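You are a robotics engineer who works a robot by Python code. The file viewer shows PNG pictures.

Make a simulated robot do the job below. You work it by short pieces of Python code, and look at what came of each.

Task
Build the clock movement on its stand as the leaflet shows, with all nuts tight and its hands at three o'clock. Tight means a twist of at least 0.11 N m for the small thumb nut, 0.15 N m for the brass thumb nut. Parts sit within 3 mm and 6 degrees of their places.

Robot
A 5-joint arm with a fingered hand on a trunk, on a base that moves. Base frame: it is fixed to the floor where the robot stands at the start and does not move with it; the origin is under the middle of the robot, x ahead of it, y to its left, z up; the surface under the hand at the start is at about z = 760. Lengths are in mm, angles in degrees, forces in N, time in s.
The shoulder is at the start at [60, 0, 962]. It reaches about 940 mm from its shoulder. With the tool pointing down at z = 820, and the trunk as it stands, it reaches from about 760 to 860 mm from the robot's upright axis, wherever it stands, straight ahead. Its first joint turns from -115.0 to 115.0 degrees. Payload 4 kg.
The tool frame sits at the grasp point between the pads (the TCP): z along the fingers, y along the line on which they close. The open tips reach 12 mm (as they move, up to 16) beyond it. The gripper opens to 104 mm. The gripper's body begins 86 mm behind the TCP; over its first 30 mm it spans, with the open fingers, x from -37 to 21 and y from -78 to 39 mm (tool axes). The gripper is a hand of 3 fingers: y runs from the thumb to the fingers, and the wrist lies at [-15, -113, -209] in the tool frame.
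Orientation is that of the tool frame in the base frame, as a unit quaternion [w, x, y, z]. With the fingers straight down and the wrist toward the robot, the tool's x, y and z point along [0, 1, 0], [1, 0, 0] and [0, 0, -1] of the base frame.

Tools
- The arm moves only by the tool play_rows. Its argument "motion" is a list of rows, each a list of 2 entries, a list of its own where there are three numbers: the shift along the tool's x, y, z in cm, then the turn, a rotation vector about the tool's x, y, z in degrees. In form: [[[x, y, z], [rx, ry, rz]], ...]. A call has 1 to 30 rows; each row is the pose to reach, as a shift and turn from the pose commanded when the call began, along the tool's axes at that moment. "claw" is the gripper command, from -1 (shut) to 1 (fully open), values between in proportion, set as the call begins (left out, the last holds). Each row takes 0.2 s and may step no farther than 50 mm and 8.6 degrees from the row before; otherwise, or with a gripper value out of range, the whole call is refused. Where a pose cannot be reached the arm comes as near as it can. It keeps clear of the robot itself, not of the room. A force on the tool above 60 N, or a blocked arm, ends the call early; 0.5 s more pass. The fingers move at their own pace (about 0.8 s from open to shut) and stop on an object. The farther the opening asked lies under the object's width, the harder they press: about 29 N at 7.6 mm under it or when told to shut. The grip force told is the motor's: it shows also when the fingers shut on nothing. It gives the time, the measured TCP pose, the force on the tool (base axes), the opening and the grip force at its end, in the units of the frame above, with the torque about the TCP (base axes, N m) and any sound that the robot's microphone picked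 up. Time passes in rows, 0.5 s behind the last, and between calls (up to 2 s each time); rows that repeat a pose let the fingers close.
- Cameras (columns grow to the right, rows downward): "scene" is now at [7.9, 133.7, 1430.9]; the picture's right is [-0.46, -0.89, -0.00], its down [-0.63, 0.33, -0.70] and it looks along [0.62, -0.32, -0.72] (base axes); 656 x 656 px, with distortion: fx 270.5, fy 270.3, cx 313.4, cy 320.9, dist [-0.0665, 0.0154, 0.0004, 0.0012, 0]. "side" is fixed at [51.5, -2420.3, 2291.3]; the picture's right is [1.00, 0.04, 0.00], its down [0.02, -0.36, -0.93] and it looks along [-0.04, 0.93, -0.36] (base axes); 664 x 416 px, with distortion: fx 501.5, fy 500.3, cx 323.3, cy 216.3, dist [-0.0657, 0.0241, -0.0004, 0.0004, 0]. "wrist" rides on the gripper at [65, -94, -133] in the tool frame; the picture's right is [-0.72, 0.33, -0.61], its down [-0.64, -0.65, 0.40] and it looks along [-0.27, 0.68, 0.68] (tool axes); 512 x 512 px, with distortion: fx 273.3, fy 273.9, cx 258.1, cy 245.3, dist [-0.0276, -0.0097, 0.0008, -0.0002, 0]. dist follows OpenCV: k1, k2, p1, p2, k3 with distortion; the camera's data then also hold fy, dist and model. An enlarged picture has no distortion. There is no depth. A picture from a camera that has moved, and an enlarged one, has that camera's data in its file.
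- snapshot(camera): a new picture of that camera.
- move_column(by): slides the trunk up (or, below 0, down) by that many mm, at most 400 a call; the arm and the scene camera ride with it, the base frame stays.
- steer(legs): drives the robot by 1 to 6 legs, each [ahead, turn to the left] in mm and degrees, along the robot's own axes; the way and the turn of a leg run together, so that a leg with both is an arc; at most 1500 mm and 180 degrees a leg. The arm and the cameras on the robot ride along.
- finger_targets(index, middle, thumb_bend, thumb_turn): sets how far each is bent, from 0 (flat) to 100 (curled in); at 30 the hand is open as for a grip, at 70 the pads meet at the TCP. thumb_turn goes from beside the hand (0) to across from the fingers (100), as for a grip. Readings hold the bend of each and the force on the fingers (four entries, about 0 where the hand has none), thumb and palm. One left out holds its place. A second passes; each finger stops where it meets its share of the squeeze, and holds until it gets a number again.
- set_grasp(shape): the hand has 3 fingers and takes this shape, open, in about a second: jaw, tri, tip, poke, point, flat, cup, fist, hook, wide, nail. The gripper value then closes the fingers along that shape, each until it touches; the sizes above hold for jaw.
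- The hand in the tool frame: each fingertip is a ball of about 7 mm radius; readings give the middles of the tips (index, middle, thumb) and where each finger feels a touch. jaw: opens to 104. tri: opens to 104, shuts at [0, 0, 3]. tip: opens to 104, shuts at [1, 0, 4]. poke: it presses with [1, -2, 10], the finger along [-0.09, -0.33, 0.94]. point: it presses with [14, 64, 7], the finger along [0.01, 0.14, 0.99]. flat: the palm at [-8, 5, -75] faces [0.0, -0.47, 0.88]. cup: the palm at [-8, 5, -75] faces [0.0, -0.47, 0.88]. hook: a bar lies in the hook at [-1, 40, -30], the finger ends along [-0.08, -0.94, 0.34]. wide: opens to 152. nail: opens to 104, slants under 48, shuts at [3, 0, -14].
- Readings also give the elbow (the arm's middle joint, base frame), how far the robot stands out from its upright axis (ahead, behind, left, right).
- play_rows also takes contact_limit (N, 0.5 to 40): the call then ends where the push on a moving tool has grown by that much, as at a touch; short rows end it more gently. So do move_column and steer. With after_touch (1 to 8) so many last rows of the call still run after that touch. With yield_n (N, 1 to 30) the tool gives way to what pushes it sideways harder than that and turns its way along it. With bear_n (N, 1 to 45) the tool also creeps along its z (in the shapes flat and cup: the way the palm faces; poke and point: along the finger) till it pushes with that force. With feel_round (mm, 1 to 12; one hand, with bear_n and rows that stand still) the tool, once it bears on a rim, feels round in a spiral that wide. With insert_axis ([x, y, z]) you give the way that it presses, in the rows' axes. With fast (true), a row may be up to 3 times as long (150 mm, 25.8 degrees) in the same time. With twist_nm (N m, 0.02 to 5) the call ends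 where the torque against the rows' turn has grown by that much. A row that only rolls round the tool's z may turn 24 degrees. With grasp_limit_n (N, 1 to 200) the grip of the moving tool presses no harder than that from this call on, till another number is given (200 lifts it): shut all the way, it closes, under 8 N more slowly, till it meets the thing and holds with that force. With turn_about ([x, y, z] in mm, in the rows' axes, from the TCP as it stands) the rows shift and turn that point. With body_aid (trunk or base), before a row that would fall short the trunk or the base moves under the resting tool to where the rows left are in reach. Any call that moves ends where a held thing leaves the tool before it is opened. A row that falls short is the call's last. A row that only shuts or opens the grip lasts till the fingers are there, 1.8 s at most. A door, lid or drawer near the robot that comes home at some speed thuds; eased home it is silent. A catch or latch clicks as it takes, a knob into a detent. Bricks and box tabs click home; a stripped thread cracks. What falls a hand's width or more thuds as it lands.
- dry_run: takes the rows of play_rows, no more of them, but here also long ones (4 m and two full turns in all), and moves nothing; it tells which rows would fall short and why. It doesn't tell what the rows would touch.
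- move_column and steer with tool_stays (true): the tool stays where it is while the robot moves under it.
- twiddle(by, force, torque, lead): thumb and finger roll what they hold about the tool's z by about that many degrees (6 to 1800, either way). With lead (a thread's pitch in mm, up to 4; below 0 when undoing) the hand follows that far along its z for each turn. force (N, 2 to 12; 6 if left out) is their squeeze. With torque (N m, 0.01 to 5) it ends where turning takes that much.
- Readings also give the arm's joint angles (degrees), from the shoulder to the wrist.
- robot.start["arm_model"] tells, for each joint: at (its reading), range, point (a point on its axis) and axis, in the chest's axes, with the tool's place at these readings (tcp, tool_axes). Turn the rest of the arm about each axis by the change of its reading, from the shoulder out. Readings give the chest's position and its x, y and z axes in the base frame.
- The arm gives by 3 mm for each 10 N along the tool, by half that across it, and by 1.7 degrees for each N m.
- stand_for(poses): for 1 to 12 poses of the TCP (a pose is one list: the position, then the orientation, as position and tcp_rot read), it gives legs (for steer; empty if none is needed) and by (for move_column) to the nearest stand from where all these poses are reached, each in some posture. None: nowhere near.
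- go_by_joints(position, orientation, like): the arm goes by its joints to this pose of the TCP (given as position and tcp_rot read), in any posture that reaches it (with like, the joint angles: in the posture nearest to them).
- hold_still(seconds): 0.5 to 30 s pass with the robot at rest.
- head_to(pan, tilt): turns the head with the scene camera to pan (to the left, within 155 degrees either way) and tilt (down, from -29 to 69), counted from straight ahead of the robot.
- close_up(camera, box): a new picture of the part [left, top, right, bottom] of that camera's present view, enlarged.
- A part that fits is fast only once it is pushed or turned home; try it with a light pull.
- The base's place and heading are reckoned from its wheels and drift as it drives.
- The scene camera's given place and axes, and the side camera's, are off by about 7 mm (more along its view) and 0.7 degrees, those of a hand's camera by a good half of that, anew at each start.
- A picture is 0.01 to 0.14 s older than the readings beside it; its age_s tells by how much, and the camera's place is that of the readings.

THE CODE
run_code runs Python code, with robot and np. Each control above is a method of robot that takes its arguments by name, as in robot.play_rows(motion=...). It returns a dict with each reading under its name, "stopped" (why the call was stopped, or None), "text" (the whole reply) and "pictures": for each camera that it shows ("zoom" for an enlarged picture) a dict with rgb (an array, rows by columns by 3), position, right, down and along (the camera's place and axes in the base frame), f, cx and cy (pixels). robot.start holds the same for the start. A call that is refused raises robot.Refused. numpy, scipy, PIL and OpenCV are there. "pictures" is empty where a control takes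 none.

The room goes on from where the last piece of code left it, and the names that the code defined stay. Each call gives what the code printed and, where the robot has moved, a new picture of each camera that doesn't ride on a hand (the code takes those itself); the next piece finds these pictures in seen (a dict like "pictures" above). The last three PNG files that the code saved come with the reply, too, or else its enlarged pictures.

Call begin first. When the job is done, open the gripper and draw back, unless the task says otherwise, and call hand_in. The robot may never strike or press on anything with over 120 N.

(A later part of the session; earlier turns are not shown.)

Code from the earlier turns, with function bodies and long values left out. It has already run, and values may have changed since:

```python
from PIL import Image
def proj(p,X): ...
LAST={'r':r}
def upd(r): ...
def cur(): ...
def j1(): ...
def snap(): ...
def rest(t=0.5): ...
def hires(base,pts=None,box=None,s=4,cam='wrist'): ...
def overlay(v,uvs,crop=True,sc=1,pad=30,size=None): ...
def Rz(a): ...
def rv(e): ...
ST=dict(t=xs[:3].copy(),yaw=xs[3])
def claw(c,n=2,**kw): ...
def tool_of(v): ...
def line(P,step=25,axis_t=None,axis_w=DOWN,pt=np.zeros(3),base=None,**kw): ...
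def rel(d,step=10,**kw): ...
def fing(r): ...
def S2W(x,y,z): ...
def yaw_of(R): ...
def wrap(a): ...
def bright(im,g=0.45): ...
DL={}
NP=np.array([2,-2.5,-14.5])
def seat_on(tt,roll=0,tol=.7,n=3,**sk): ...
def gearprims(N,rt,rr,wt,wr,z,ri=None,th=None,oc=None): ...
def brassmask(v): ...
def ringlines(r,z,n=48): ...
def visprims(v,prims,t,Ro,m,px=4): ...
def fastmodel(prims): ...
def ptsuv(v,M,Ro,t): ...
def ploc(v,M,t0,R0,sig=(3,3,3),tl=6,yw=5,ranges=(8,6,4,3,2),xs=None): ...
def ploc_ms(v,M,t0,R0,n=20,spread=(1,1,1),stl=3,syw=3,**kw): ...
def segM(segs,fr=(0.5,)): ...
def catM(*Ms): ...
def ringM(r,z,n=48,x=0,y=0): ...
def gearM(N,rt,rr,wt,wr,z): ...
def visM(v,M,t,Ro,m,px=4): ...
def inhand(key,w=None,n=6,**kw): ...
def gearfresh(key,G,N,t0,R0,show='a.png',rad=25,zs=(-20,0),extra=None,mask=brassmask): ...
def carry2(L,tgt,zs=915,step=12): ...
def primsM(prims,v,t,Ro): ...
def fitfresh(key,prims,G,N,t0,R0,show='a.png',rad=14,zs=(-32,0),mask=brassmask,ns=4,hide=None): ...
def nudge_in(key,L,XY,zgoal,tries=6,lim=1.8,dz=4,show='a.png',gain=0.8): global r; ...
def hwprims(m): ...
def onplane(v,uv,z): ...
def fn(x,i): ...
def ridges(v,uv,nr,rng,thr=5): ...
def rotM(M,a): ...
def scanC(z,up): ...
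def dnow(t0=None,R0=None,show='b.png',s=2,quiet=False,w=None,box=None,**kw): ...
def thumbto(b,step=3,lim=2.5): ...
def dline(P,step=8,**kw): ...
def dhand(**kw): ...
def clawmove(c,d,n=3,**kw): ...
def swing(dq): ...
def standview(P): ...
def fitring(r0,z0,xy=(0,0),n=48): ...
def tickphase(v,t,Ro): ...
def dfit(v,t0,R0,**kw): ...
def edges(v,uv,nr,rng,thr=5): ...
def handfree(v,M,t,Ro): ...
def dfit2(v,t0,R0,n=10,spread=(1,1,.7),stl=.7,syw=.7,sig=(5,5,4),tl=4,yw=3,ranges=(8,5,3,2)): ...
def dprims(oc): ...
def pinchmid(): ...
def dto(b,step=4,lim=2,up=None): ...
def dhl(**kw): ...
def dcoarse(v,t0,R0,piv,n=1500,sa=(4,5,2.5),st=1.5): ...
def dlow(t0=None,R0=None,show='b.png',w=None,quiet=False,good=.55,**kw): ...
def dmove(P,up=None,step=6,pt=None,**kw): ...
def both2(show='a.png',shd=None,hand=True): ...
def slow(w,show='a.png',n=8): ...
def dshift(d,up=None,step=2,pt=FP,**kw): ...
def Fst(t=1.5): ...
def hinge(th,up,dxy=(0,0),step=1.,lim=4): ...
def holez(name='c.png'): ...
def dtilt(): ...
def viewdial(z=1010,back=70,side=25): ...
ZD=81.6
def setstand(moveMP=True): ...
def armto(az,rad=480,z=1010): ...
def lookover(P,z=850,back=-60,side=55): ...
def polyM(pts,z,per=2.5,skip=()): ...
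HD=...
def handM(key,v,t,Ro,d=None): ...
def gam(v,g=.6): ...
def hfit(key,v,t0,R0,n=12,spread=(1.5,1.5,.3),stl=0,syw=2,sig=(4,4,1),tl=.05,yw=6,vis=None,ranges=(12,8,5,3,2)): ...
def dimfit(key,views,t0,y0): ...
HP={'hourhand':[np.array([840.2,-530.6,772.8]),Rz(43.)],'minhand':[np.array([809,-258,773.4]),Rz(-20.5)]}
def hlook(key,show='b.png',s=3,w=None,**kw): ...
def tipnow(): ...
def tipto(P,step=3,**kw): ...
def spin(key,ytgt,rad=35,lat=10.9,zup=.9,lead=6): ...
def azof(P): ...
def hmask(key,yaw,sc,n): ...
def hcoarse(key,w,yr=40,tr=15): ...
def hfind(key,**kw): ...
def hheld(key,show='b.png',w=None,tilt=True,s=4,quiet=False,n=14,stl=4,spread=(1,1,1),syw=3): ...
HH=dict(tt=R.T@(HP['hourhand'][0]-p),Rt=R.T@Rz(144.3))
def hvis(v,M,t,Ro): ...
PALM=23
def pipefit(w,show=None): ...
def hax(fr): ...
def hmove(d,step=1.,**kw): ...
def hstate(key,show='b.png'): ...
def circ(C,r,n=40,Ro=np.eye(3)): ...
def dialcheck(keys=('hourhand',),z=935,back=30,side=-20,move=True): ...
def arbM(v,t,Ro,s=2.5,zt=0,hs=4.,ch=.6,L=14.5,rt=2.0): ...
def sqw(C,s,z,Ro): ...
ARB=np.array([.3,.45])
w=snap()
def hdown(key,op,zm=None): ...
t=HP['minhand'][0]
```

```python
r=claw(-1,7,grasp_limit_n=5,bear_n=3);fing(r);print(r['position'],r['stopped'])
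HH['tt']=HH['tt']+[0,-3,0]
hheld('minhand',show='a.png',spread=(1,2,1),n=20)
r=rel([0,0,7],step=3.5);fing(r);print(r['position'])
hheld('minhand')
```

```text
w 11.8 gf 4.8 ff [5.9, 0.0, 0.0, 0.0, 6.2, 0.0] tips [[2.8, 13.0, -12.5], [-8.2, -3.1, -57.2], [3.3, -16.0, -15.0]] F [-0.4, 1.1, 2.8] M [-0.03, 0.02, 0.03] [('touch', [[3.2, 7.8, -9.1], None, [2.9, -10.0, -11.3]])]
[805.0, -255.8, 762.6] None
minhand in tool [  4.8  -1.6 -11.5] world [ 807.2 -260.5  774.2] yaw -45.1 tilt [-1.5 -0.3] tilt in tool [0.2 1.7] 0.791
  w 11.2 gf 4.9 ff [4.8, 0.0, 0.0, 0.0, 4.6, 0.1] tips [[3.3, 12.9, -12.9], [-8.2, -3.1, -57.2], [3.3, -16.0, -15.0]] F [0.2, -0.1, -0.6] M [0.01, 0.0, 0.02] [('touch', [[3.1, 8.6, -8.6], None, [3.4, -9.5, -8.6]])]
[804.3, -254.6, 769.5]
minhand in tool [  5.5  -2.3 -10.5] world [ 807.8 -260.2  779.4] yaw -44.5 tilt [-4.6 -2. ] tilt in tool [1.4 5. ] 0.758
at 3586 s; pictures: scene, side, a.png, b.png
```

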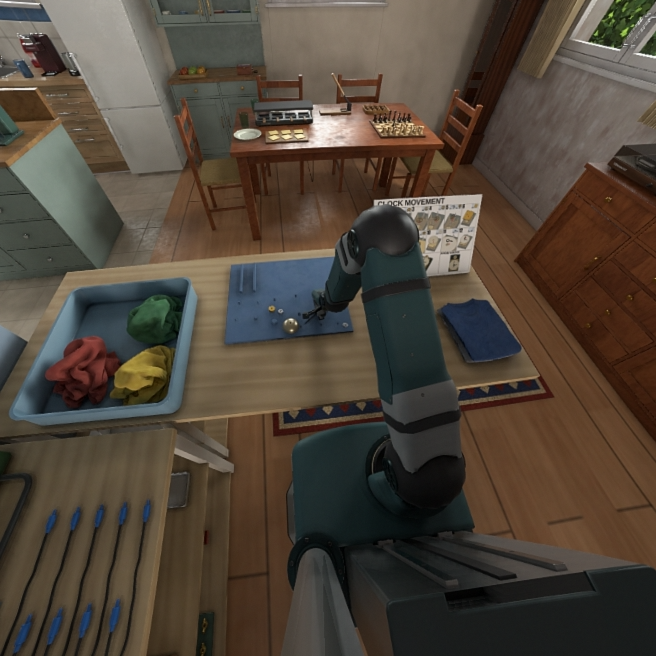

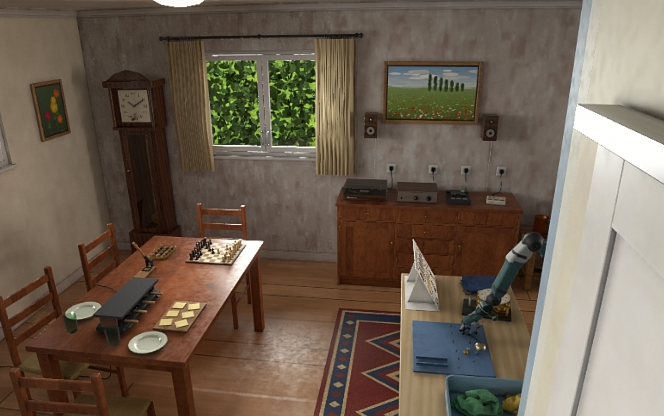

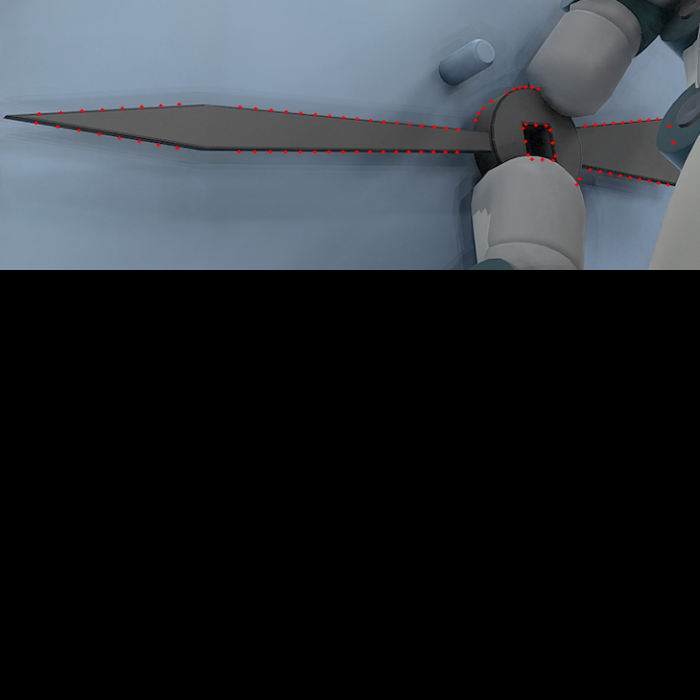

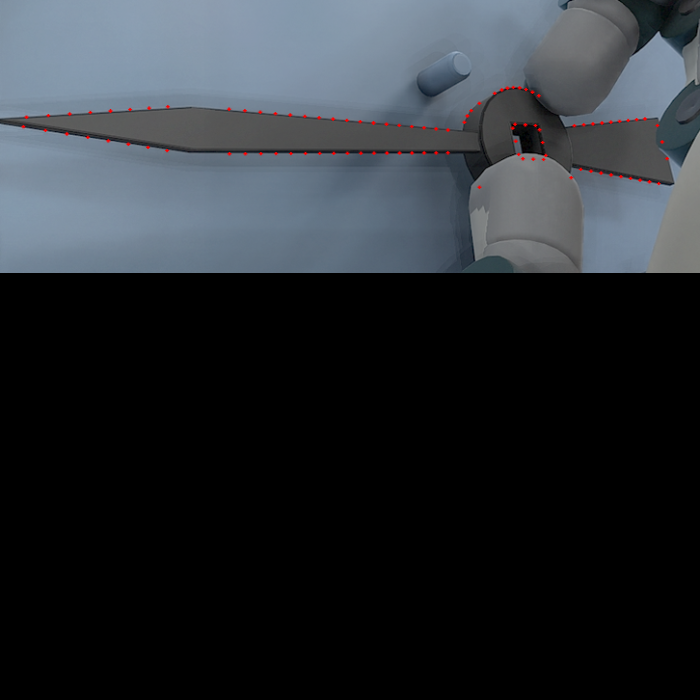

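```python
p,R=cur();P=p+R@NP
line([P[0],P[1],803],pt=NP,step=6,contact_limit=3);line([645,-285,803],pt=NP,step=14);line([645,-285,785],pt=NP,step=5,contact_limit=3)
hheld('minhand',show='a.png');fing(LAST['r'])
r=line([645,-285,772],pt=NP,step=1.,contact_limit=1.6);p,R=cur();print((p+R@NP).round(1))
hheld('minhand',show=None);HP['minhand']=[np.r_[HH['t'][:2],773.2],Rz(yaw_of(HH['R']))]
r=claw(-.4,5,grasp_limit_n=200);rel([0,0,12],step=4);line([650,-265,850],step=12)
hfind('minhand',yr=20);print(azof(HP['minhand'][0]))
```

```text
minhand in tool [  5.7  -2.6 -10.2] world [ 646.7 -288.4  780.2] yaw -43.8 tilt [-2.3 -2.2] tilt in tool [1.5 2.6] 0.734
  w 11.4 gf 5.1 ff [5.1, 0.0, 0.0, 0.0, 5.0, 0.0] tips [[4.1, 12.8, -13.2], [-8.2, -3.1, -57.2], [3.3, -16.0, -15.0]] F [-0.6, 0.4, 0.0] M [0.03, -0.03, 0.0] [('touch', [[3.2, 6.8, -7.4], None, [2.7, -9.3, -8.2]])]
STOP: stopped in row 8: the force on the tool changed by as much as was asked; the commanded pose now lies on the row's line, as far along as the tool got
[ 644.6 -284.7  779.5]
minhand in tool [ 5.4 -2.  -9.4] world [ 645.  -288.1  773.8] yaw -44.2 tilt [-1.1 -0.1] tilt in tool [-0.3  1. ] 0.727
minhand [ 645.3 -287.9  772.6] yaw -45.3 tilt [-0.  0.] 0.914
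191.4489488296438
at 3598 s; pictures: scene, side, a.png, b.png
```

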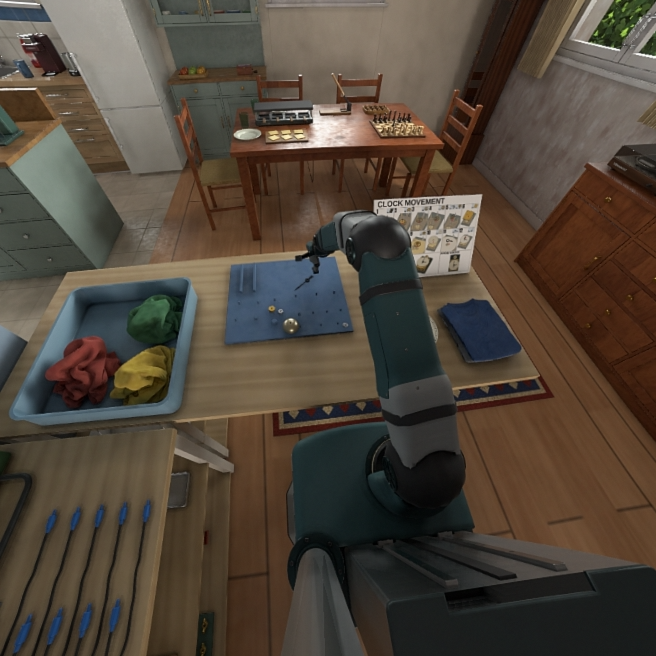

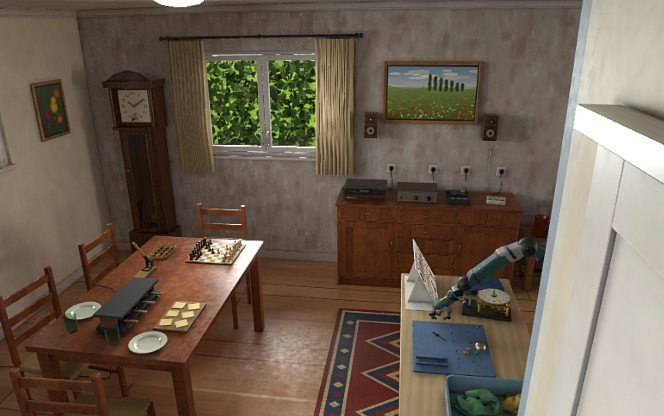

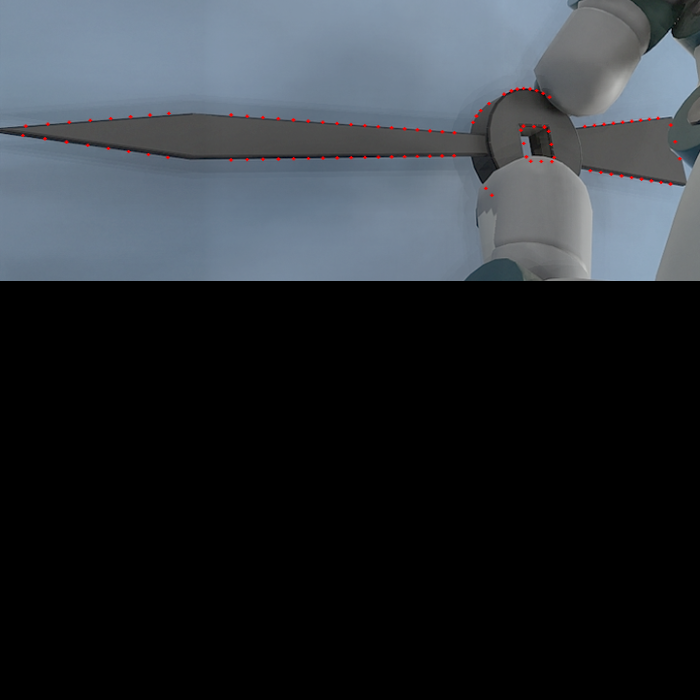

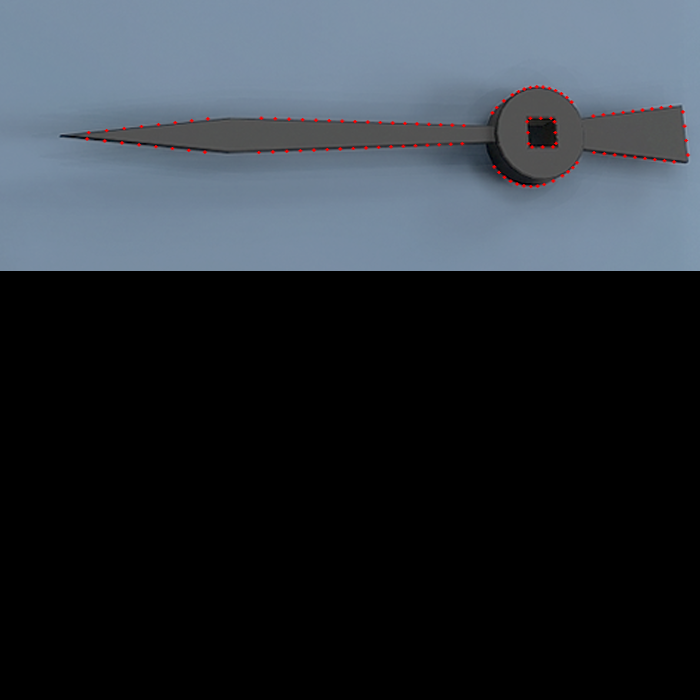

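```python
r=upd(robot.set_grasp(shape='poke'))
spin('minhand',-105,rad=40,lat=10,lead=5)
t=HP['minhand'][0];lookover(t,z=850,back=20,side=25)
hfind('minhand',yr=30)
```

```text
STOP: stopped in row 10: the force on the tool changed by as much as was asked; the commanded pose now lies on the row's line, as far along as the tool got
touch z 776.4
F [-0.1, -1.0, -0.1]
minhand [ 648.7 -288.9  773.1] yaw -113.8 tilt [0. 0.] 0.921
at 3611 s; pictures: scene, side, b.png
```

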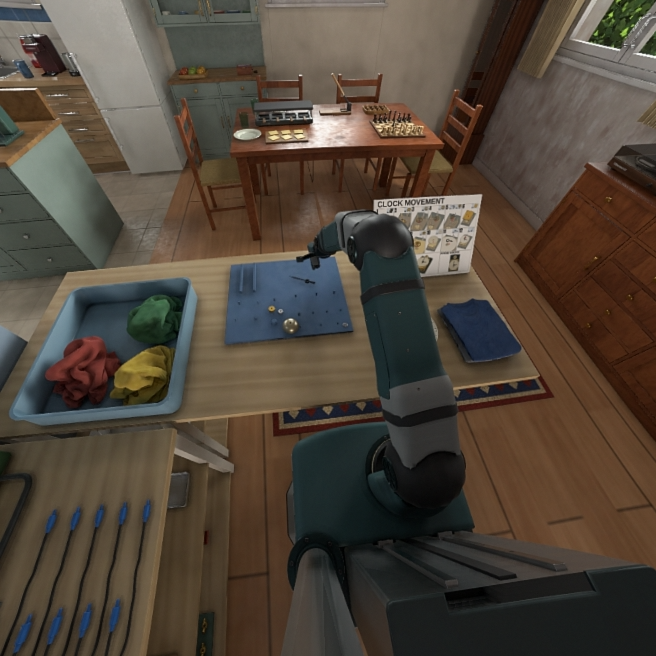

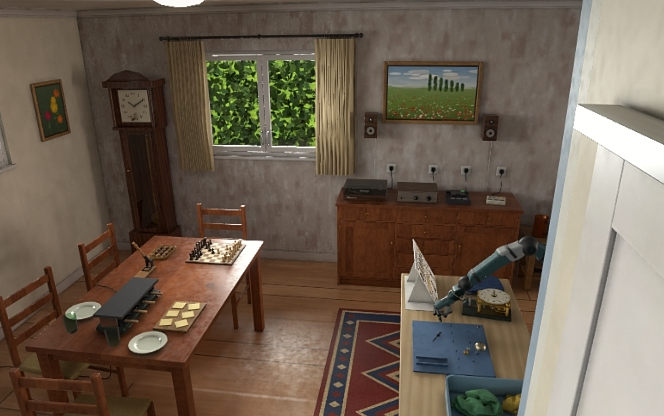

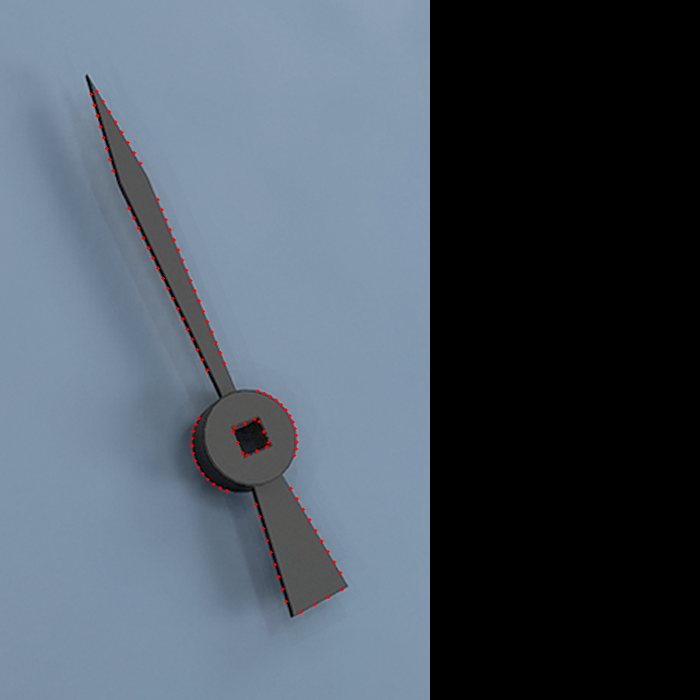

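```python
spin('minhand',-122,rad=40,lat=10,lead=5)
t=HP['minhand'][0];lookover(t,z=850,back=20,side=25)
hfind('minhand',yr=20);print('off axis',wrap(yaw_of(HP['minhand'][1])-azof(HP['minhand'][0])))
r=upd(robot.set_grasp(shape='nail'))
hdown('minhand',27)
```

```text
STOP: stopped in row 11: the force on the tool changed by as much as was asked; the commanded pose now lies on the row's line, as far along as the tool got
touch z 775.8
F [0.6, 0.2, -0.2]
minhand [ 649.9 -288.6  772.7] yaw -120.8 tilt [-0. -0.] 0.936
off axis 47.63987634133264
minhand [ 649.2 -288.8  772.1] yaw -120.7 tilt [-0.  0.] 0.787
  in tool [ 3.2 -0.9 -1.1]
minhand [ 648.8 -288.1  771.7] yaw -121.1 tilt [-0.  0.] 0.759
  in tool [ 2.4 -2.  -6.5]
STOP: stopped in row 8: the force on the tool changed by as much as was asked; the commanded pose now lies on the row's line, as far along as the tool got
touch NP [ 649.2 -287.1  776.6]
  w 26.8 gf 0.1 ff [1.9, 0.1, 0.0, 0.0, 0.0, 0.1] tips [[1.9, 19.9, -14.9], [-10.1, -4.3, -46.7], [2.1, -20.2, -14.5]] F [-0.3, -0.1, 1.5] M [-0.06, 0.05, -0.02] [('touch', [[7.0, 16.1, -7.0], None, None])]
minhand [ 648.2 -288.8  771.8] yaw -120.7 tilt [-0.  0.] 0.774
  in tool [  2.8  -0.9 -10.2]
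at 3634 s; pictures: scene, side, b.png
```

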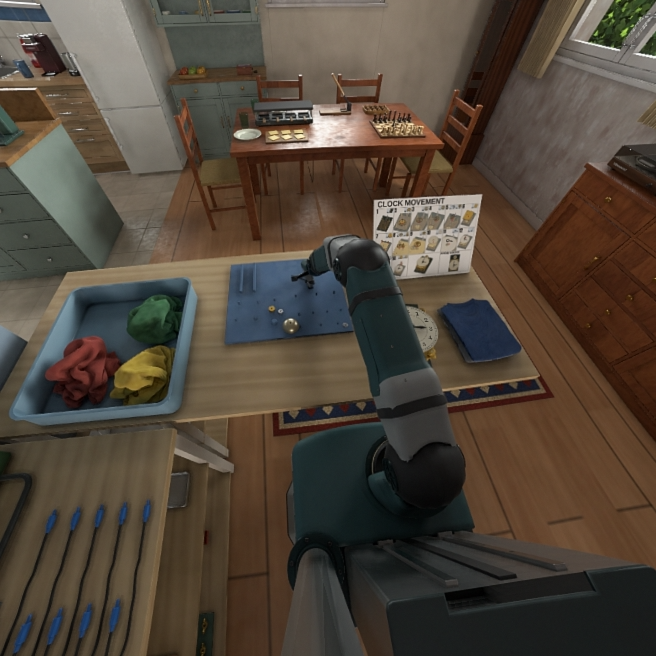

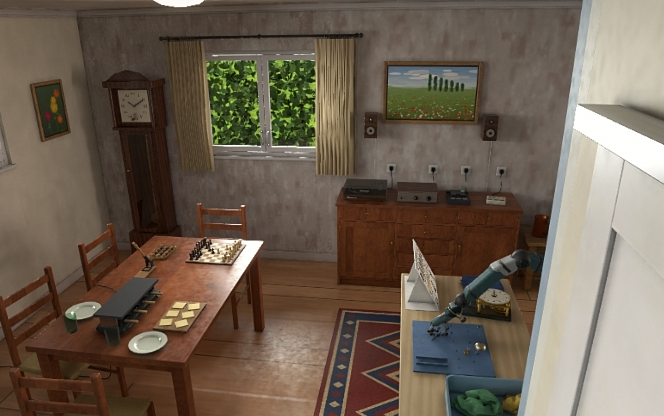

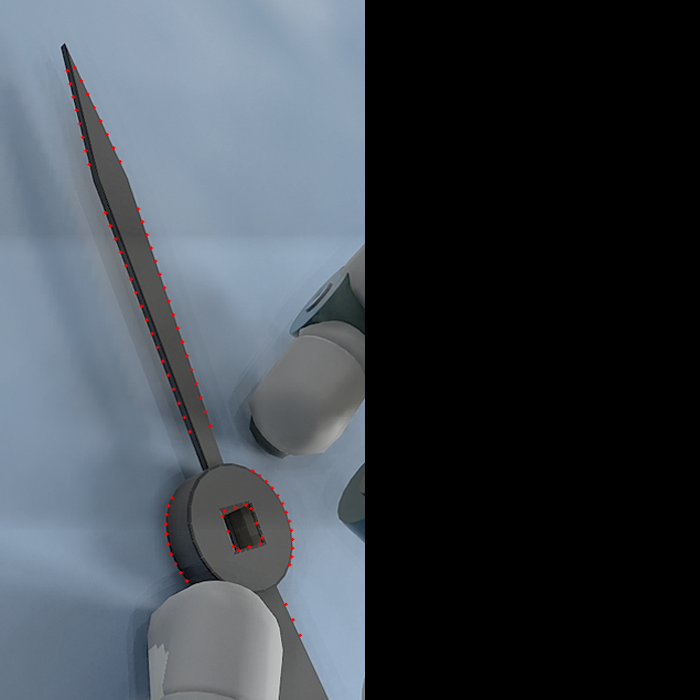

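```python
r=claw(-1,7,grasp_limit_n=5,bear_n=3);fing(r);print(r['position'],r['stopped'])
HH['tt']=HH['tt']+[1,-1.5,0]
hheld('minhand',show='a.png',spread=(1.5,2,1),n=25,syw=4)
r=rel([0,0,7],step=3.5);fing(r);print(r['position'])
hheld('minhand');print('off axis',wrap(yaw_of(HH['R'])-azof(HH['t'])))
```

```text
w 13.2 gf 4.8 ff [5.3, 0.0, 0.0, 0.0, 5.2, 0.0] tips [[2.9, 13.1, -13.8], [-8.6, -3.5, -56.5], [3.0, -15.5, -14.1]] F [0.2, 0.3, 2.6] M [0.0, 0.0, 0.02] [('touch', [[3.2, 8.3, -9.8], None, [1.8, -9.6, -11.1]])]
[647.7, -285.5, 762.5] None
minhand in tool [  2.9  -0.3 -10.6] world [ 649.  -288.3  772.6] yaw -116.5 tilt [0.  1.1] tilt in tool [-1.2  0.1] 0.777
  w 10.9 gf 4.9 ff [4.7, 0.0, 0.1, 0.0, 4.9, 0.0] tips [[2.7, 11.7, -12.9], [-8.6, -3.5, -56.5], [3.0, -15.5, -14.1]] F [-0.5, -0.2, 0.0] M [0.0, 0.0, 0.0] [('touch', [[1.8, 6.9, -8.0], None, [1.7, -9.7, -7.6]])]
[649.1, -284.6, 768.5]
minhand in tool [-0.3 -3.3 -9.8] world [ 652.2 -284.1  777.4] yaw -113.4 tilt [-17.5   5.9] tilt in tool [-8.9 16.4] 0.598
off axis 55.38201453058525
at 3637 s; pictures: scene, side, a.png, b.png
```

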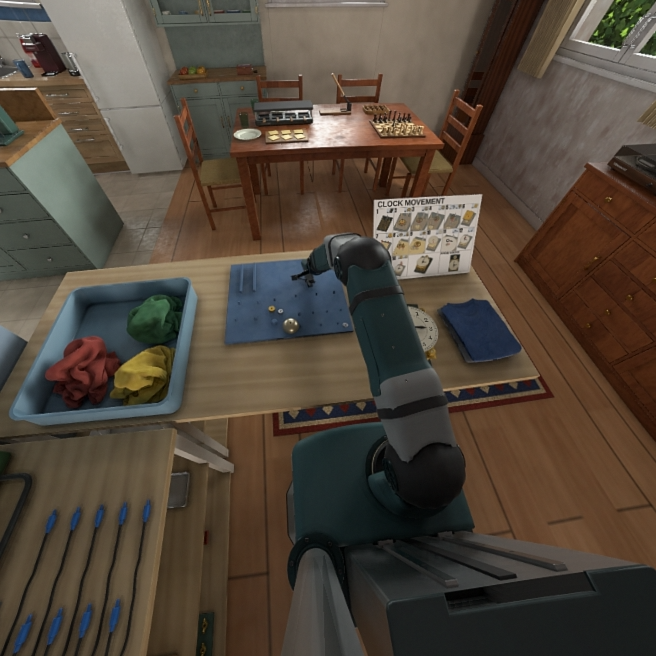

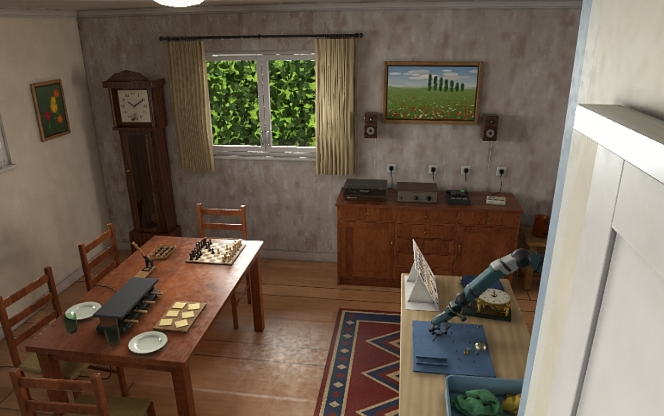

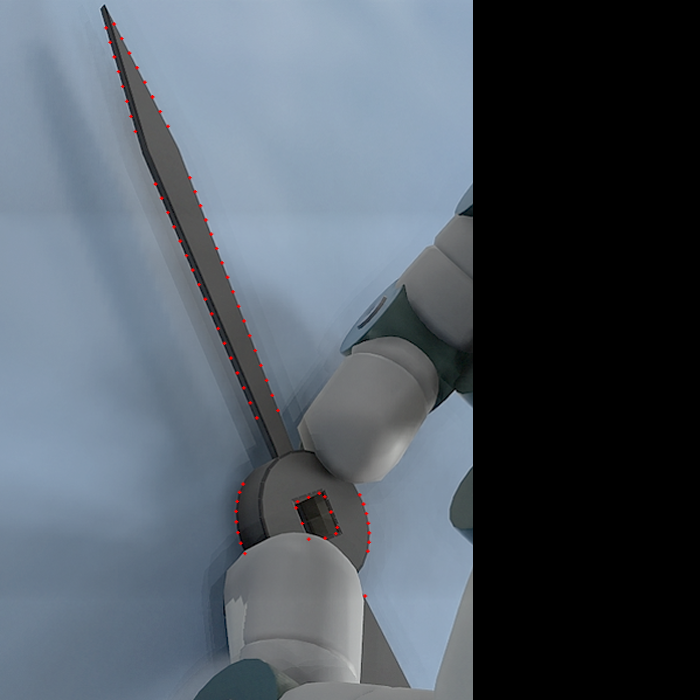

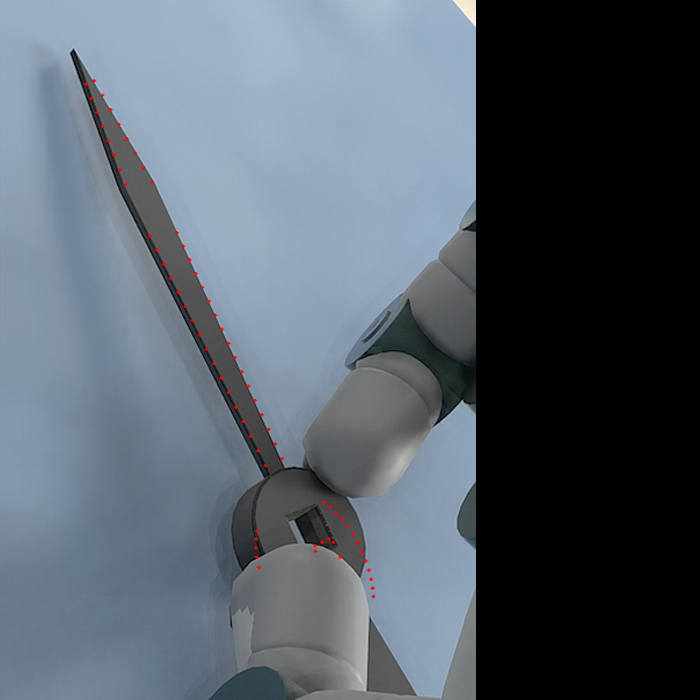

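```python
def hvis(v,M,t,Ro):
    X=t+M[0]@Ro.T;p,R=tool_of(v);T=np.array(LAST['r']['fingertips']);o=v['position'];d=X-o;L=np.linalg.norm(d,axis=1);d/=L[:,None];ok=np.ones(len(X),bool)
    Th=T[2]+[0,-.8,0];Ti=T[0]+[0,.8,0]
    for c,rad in [(Th,7.),(Th+[0,-8,-3],7.5),(Th+[0,-16,-6],8),(Th+[0,-20,-16],10),(Th+[0,-20,-30],11),(Th+[0,-20,-45],12),(np.array([-3,-28,-72]),PALM),(Ti,6.3)]:
        ok&=np.linalg.norm(np.cross(p+R@c-o,d),axis=1)>rad
    return M[0][ok],M[1][ok]
def handM2(key,v,t,Ro):
    d=HD[key];M=handM0(key,v,t,Ro)
    if key=='minhand':
        E=primsM([('far',0,0,-.3,8.9,22,88),('near',0,0,-5.6,8.9,18,75),('near',0,0,-.3,8.9,18,75)],v,t,Ro);k=np.abs(E[0][:,1])>4.2
        s=3.0;M=catM(M,(E[0][k],E[1][k]))
    return M
if 'handM0' not in globals(): handM0=handM
handM=lambda key,v,t,Ro,d=None: handM2(key,v,t,Ro)
p,R=cur();HH['tt']=np.array([3,-1.5,-9.8]);HH['Rt']=R.T@rv([3,-3,0])@Rz(-116)
hheld('minhand',spread=(1,1,.7),n=40,stl=3,syw=2);print('off axis',wrap(yaw_of(HH['R'])-azof(HH['t'])))
```

```text
minhand in tool [ 3.5 -0.9 -8.7] world [ 650.5 -288.3  776.3] yaw -115.3 tilt [-2.  -2.9] tilt in tool [2.4 2.7] 0.731
off axis 53.1692733175521
at 3637 s; pictures: b.png
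```

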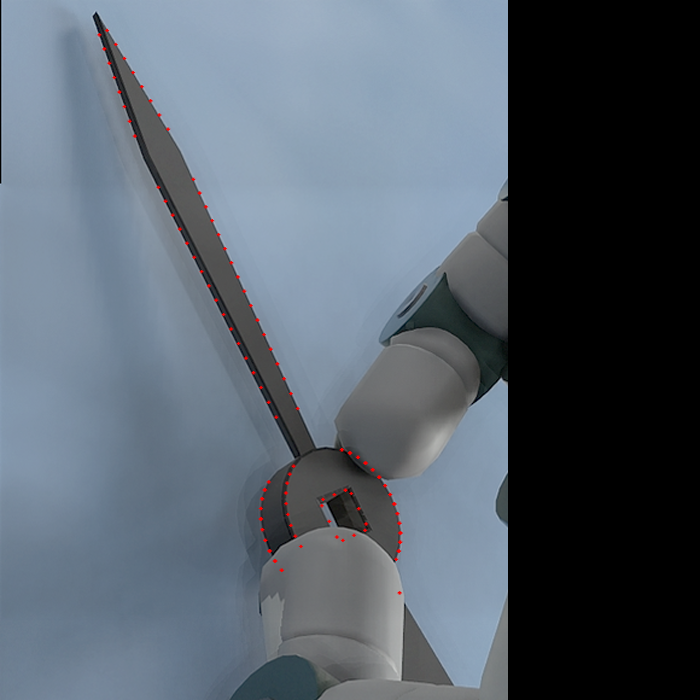

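```python
r=rel([0,0,6],step=3);hheld('minhand',show=None,spread=(.7,.7,.5),n=20,stl=2,syw=1)
r=rest(6);fing(r);hheld('minhand',spread=(.7,.7,.5),n=20,stl=2,syw=1)
```

```text
minhand in tool [ 3.7 -1.1 -8.3] world [ 650.5 -288.3  781.7] yaw -114.9 tilt [-2.4 -3.9] tilt in tool [3.3 3.3] 0.742
  w 11.0 gf 4.8 ff [6.0, 0.0, 0.0, 0.0, 6.0, 0.0] tips [[2.7, 11.7, -12.9], [-8.6, -3.5, -56.5], [2.8, -14.0, -13.9]] F [0.0, 0.2, -0.3] M [0.01, 0.04, 0.0] [('touch', [[1.8, 7.1, -7.0], None, [1.7, -9.8, -8.6]])]
minhand in tool [ 3.8 -1.2 -8.1] world [ 650.7 -288.4  781.5] yaw -114.5 tilt [-0.2 -3.8] tilt in tool [3.6 1.1] 0.785
at 3644 s; pictures: scene, side, b.png
```

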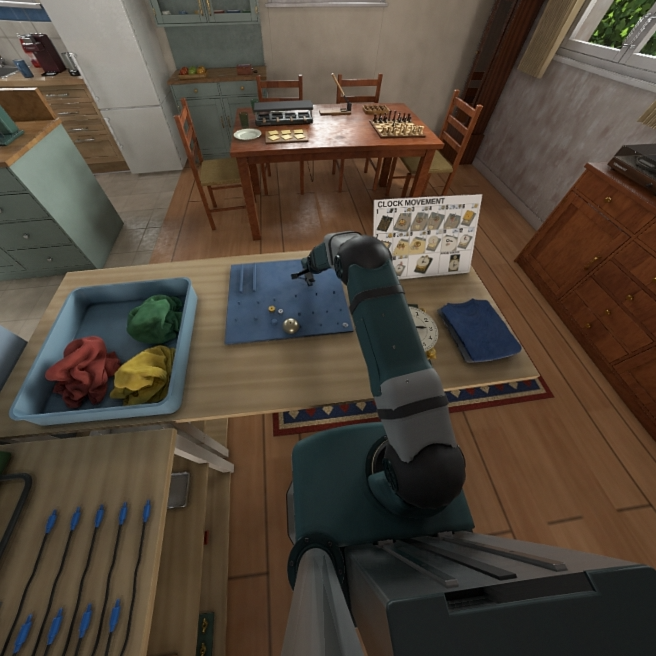

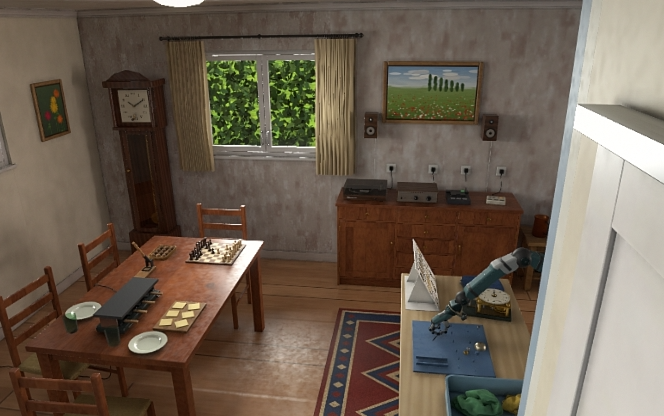

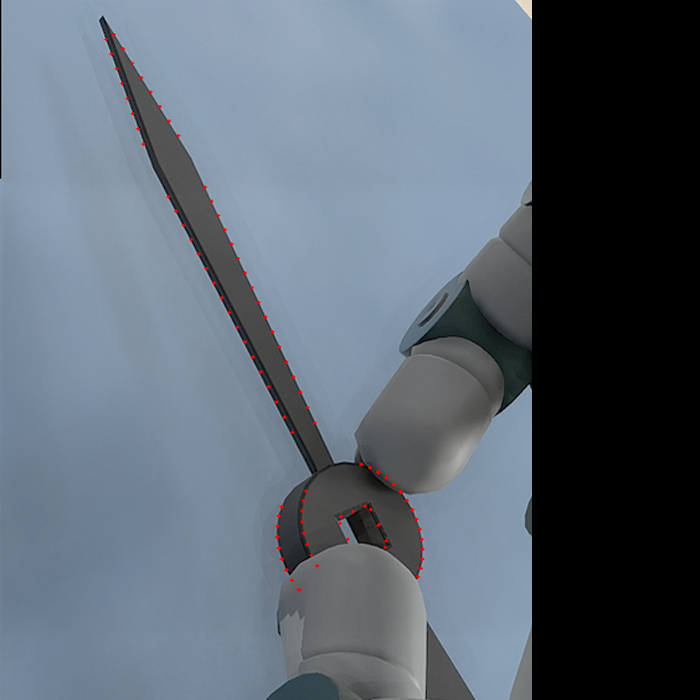

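```python
HK=dict(spread=(.7,.7,.5),n=16,stl=2,syw=1.2)
p,R=cur();P=p+R@NP
line([P[0],P[1],810],pt=NP,step=6);line([890,-190,812],pt=NP,step=16);hheld('minhand',show=None,**HK);fing(LAST['r'])
if HH['tt'][2]<-7.5 and LAST['r']['grip_width']>8:
    line([905,-170,918],pt=NP,step=13)
    C=S2W(*ARB,110);line([C[0],C[1],915],pt=HH['tt'],step=13);w=snap();hheld('minhand',w=w,**HK);fing(LAST['r'])
    dnow(S2W(0,0,ZD),Rz(ST['yaw']),w=w,show='a.png',n=12,spread=(1.5,1.5,1),stl=.3,syw=1,tl=1,sig=(10,10,3),ranges=(9,5,3,2))
    print('hub in dial',((HH['t']-DL['t'])@DL['R']).round(1),wrap(yaw_of(HH['R'])-yaw_of(DL['R'])-90))
```

```text
minhand in tool [ 3.9 -1.2 -7.9] world [ 889.8 -192.7  805.7] yaw -121.6 tilt [-0.6 -4.7] tilt in tool [4.9 0.6] 0.746
  w 11.0 gf 4.7 ff [5.8, 0.0, 0.1, 0.0, 5.9, 0.0] tips [[2.7, 11.7, -12.9], [-8.6, -3.5, -56.5], [2.8, -14.0, -13.9]] F [0.4, 0.3, -0.5] M [0.0, -0.01, 0.01] [('touch', [[2.2, 6.4, -7.6], None, [1.1, -10.6, -7.2]])]
minhand in tool [ 4.1 -1.2 -7.9] world [949.6  11.  915.5] yaw -149.2 tilt [-2.5 -5.1] tilt in tool [5.6 0.4] 0.717
  w 11.0 gf 5.3 ff [5.7, 0.0, 0.1, 0.0, 5.7, 0.0] tips [[2.7, 11.7, -12.9], [-8.6, -3.5, -56.5], [2.8, -14.0, -13.9]] F [0.1, -0.1, -0.4] M [0.02, 0.02, 0.02] [('touch', [[1.9, 7.4, -7.2], None, [1.6, -9.9, -7.0]])]
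dial [952.4  10.1 865.7] yaw 83.8 tilt [-0.1  0. ] 0.746 tips [[5.9, 14.6, 54.9], [11.7, -3.6, 98.4], [-2.3, -9.7, 55.7]]
hub in dial [ 0.6  2.8 49.8] 36.96019769749097
at 3655 s; pictures: scene, side, b.png, a.png
```

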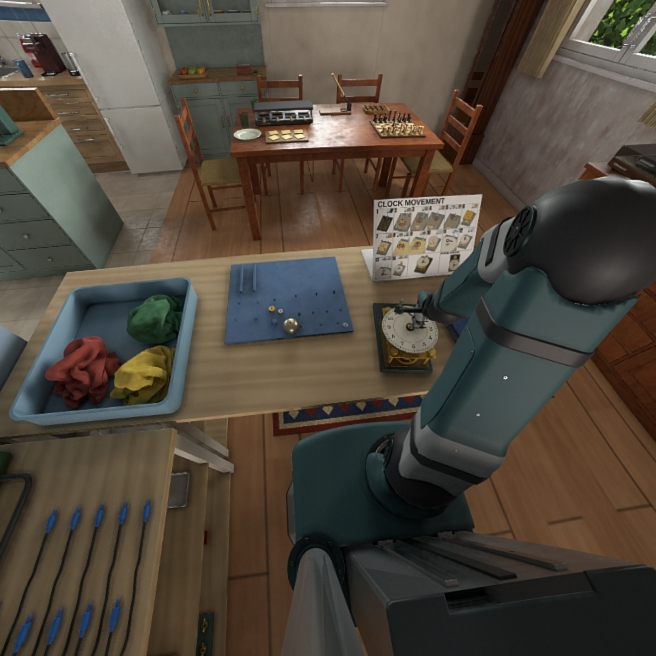

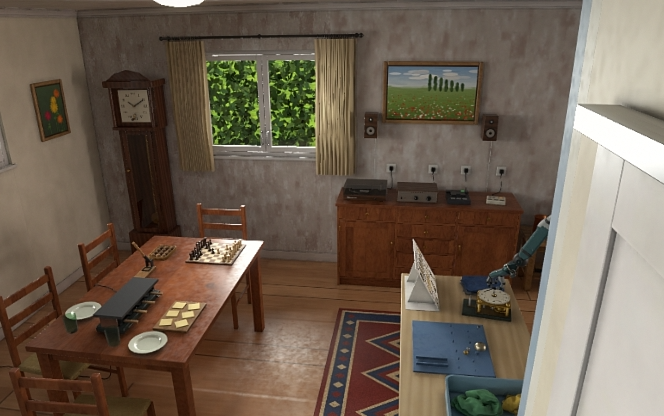

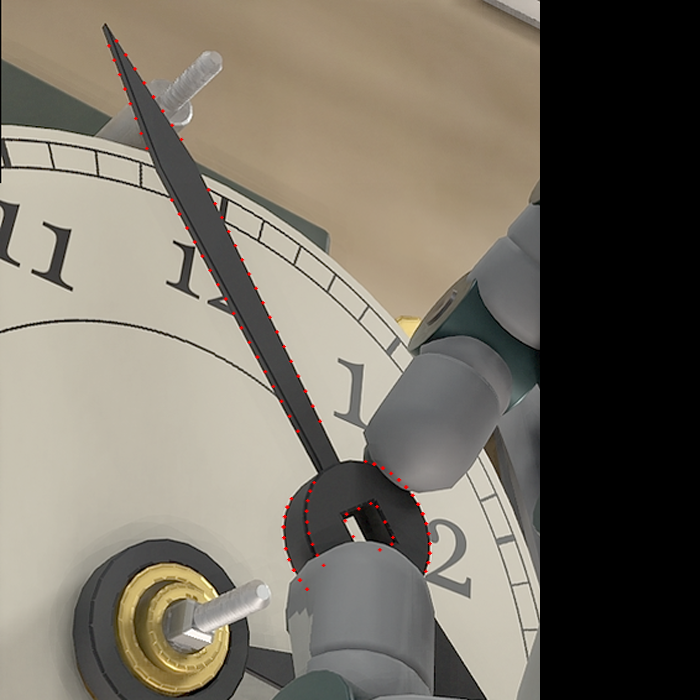

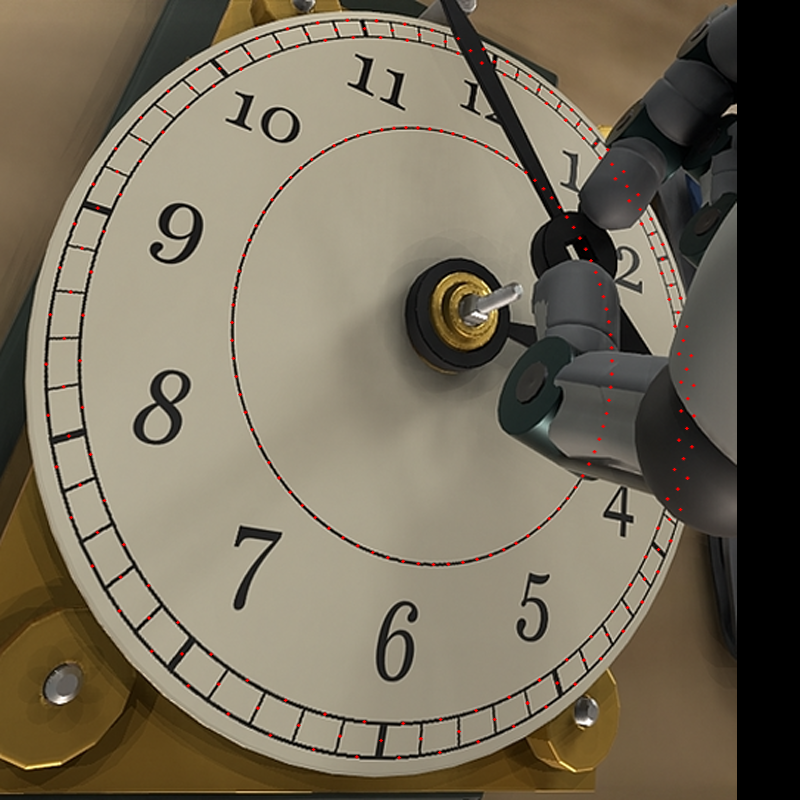

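```python
HB=lambda: HH['tt']-5.9*HH['Rt'][:,2]
def arbshow(w,extra=[],name='a.png'):
    C=DL['t']+DL['R']@np.r_[ARB,0];v=gam(hires(w,[C+[a,b,c] for a in(-14,14) for b in(-14,14) for c in(10,42)],s=6),.6)
    Image.fromarray(overlay(v,[proj(v,circ(C+[0,0,28],1.,10)),proj(v,sqw(C,2.5,13.4,DL['R']))]+[proj(v,e) for e in extra],size=800,crop=False)).save(name)
def mstate(show='b.png'):
    w=snap();hheld('minhand',w=w,show=show,**HK);dnow(w=w,show=None,quiet=True,n=8,spread=(1,1,1),stl=.3,syw=1,tl=1,sig=(10,10,3),ranges=(9,5,3,2))
    e=(HH['t']-5.9*HH['R'][:,2]-DL['t'])@DL['R']-np.r_[ARB,0];print('  hub bottom from arbor',e.round(1),'yaw from 12 %.1f'%wrap(yaw_of(HH['R'])-yaw_of(DL['R'])-90),'F',LAST['r']['ft_force'])
    arbshow(w,[sqw(HH['t'],2.9,0,HH['R'])]);return e
AXH=hax(1.)
C=DL['t']+DL['R']@np.r_[ARB,32];line(C,axis_t=AXH,pt=HB(),step=2.5,contact_limit=2);e=mstate()
```

```text
minhand in tool [ 4.1 -1.3 -7.9] world [953.3  11.  905.5] yaw -157.4 tilt [ 0.3 -0. ] tilt in tool [5.6 0.4] 0.734
  hub bottom from arbor [ 0.9 -1.2 34. ] yaw from 12 29.0 F [-0.1, -0.6, 0.5]
at 3656 s; pictures: scene, side, b.png, a.png
```

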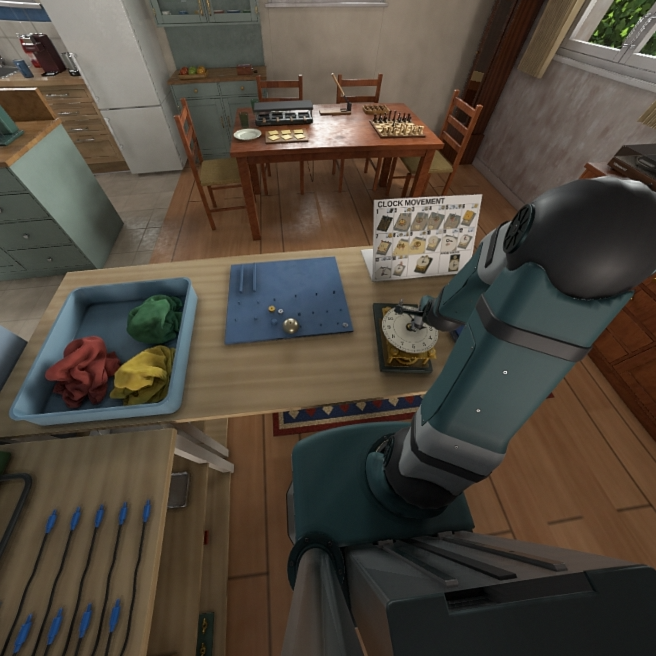

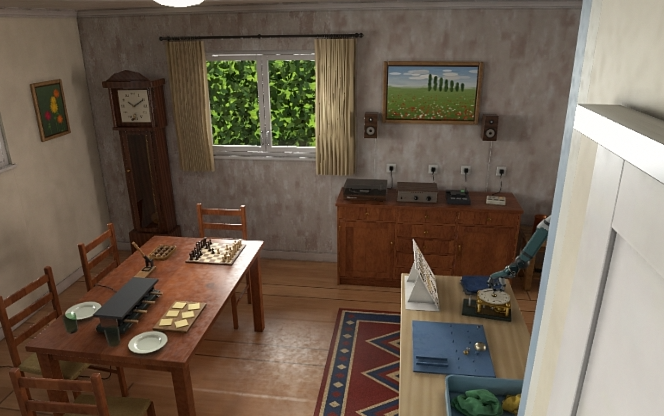

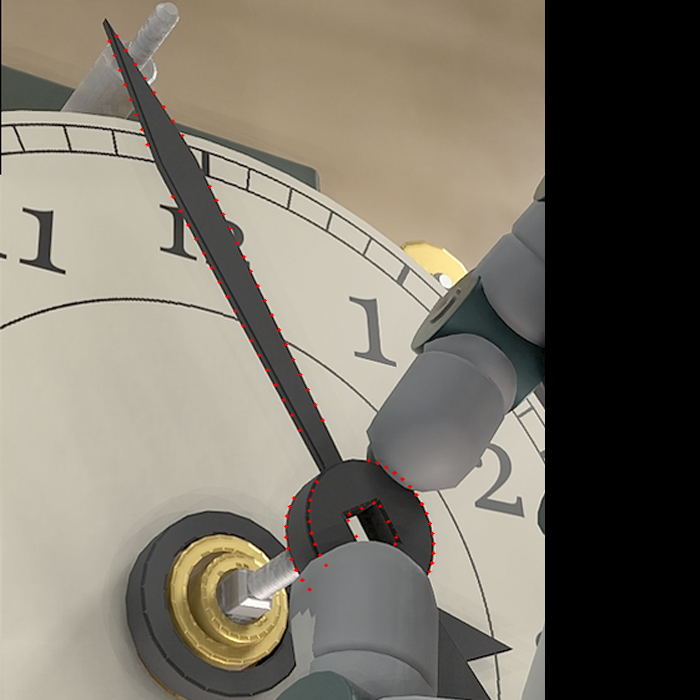

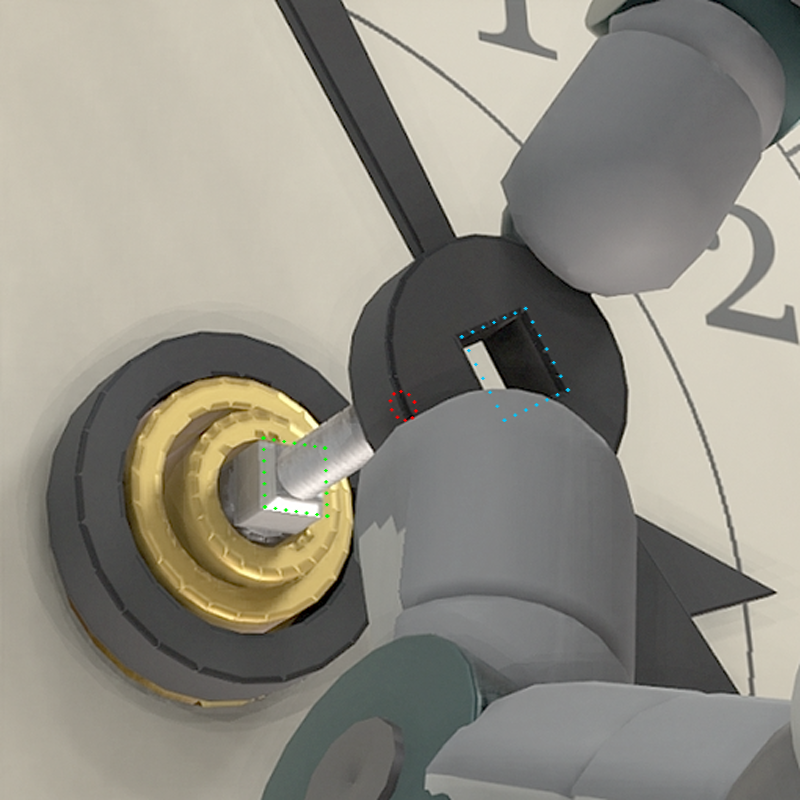

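```python
ARB=np.array([.1,.4])
e=e+[.2,.05,0]
for i in range(3):
    hmove(DL['R']@(np.r_[-e[:2]*.9,30.5-e[2]]),step=1.2,contact_limit=1.8);e=mstate()
    if np.hypot(*e[:2])<.45: break
```

```text
minhand in tool [ 3.9 -1.3 -7.5] world [953.   10.1 900.3] yaw -156.8 tilt [ 0.9 -2.4] tilt in tool [ 6.9 -1.9] 0.693
  hub bottom from arbor [ 0.5 -0.8 29.5] yaw from 12 29.4 F [-0.3, 0.4, 0.2]
minhand in tool [ 3.9 -1.2 -7.3] world [950.7  10.6 900.8] yaw -156.8 tilt [ 1.7 -2.7] tilt in tool [ 7.  -2.2] 0.675
  hub bottom from arbor [ 0.4  0.5 30.4] yaw from 12 29.4 F [-0.3, 0.1, -0.2]
minhand in tool [ 3.9 -1.2 -7.4] world [951.9  10.5 902.2] yaw -156.9 tilt [ 1.5 -2.7] tilt in tool [ 7.1 -2. ] 0.676
  hub bottom from arbor [ 0.6  0.5 30.2] yaw from 12 29.3 F [0.1, -0.2, -0.1]
at 3659 s; pictures: scene, side, b.png, a.png
```

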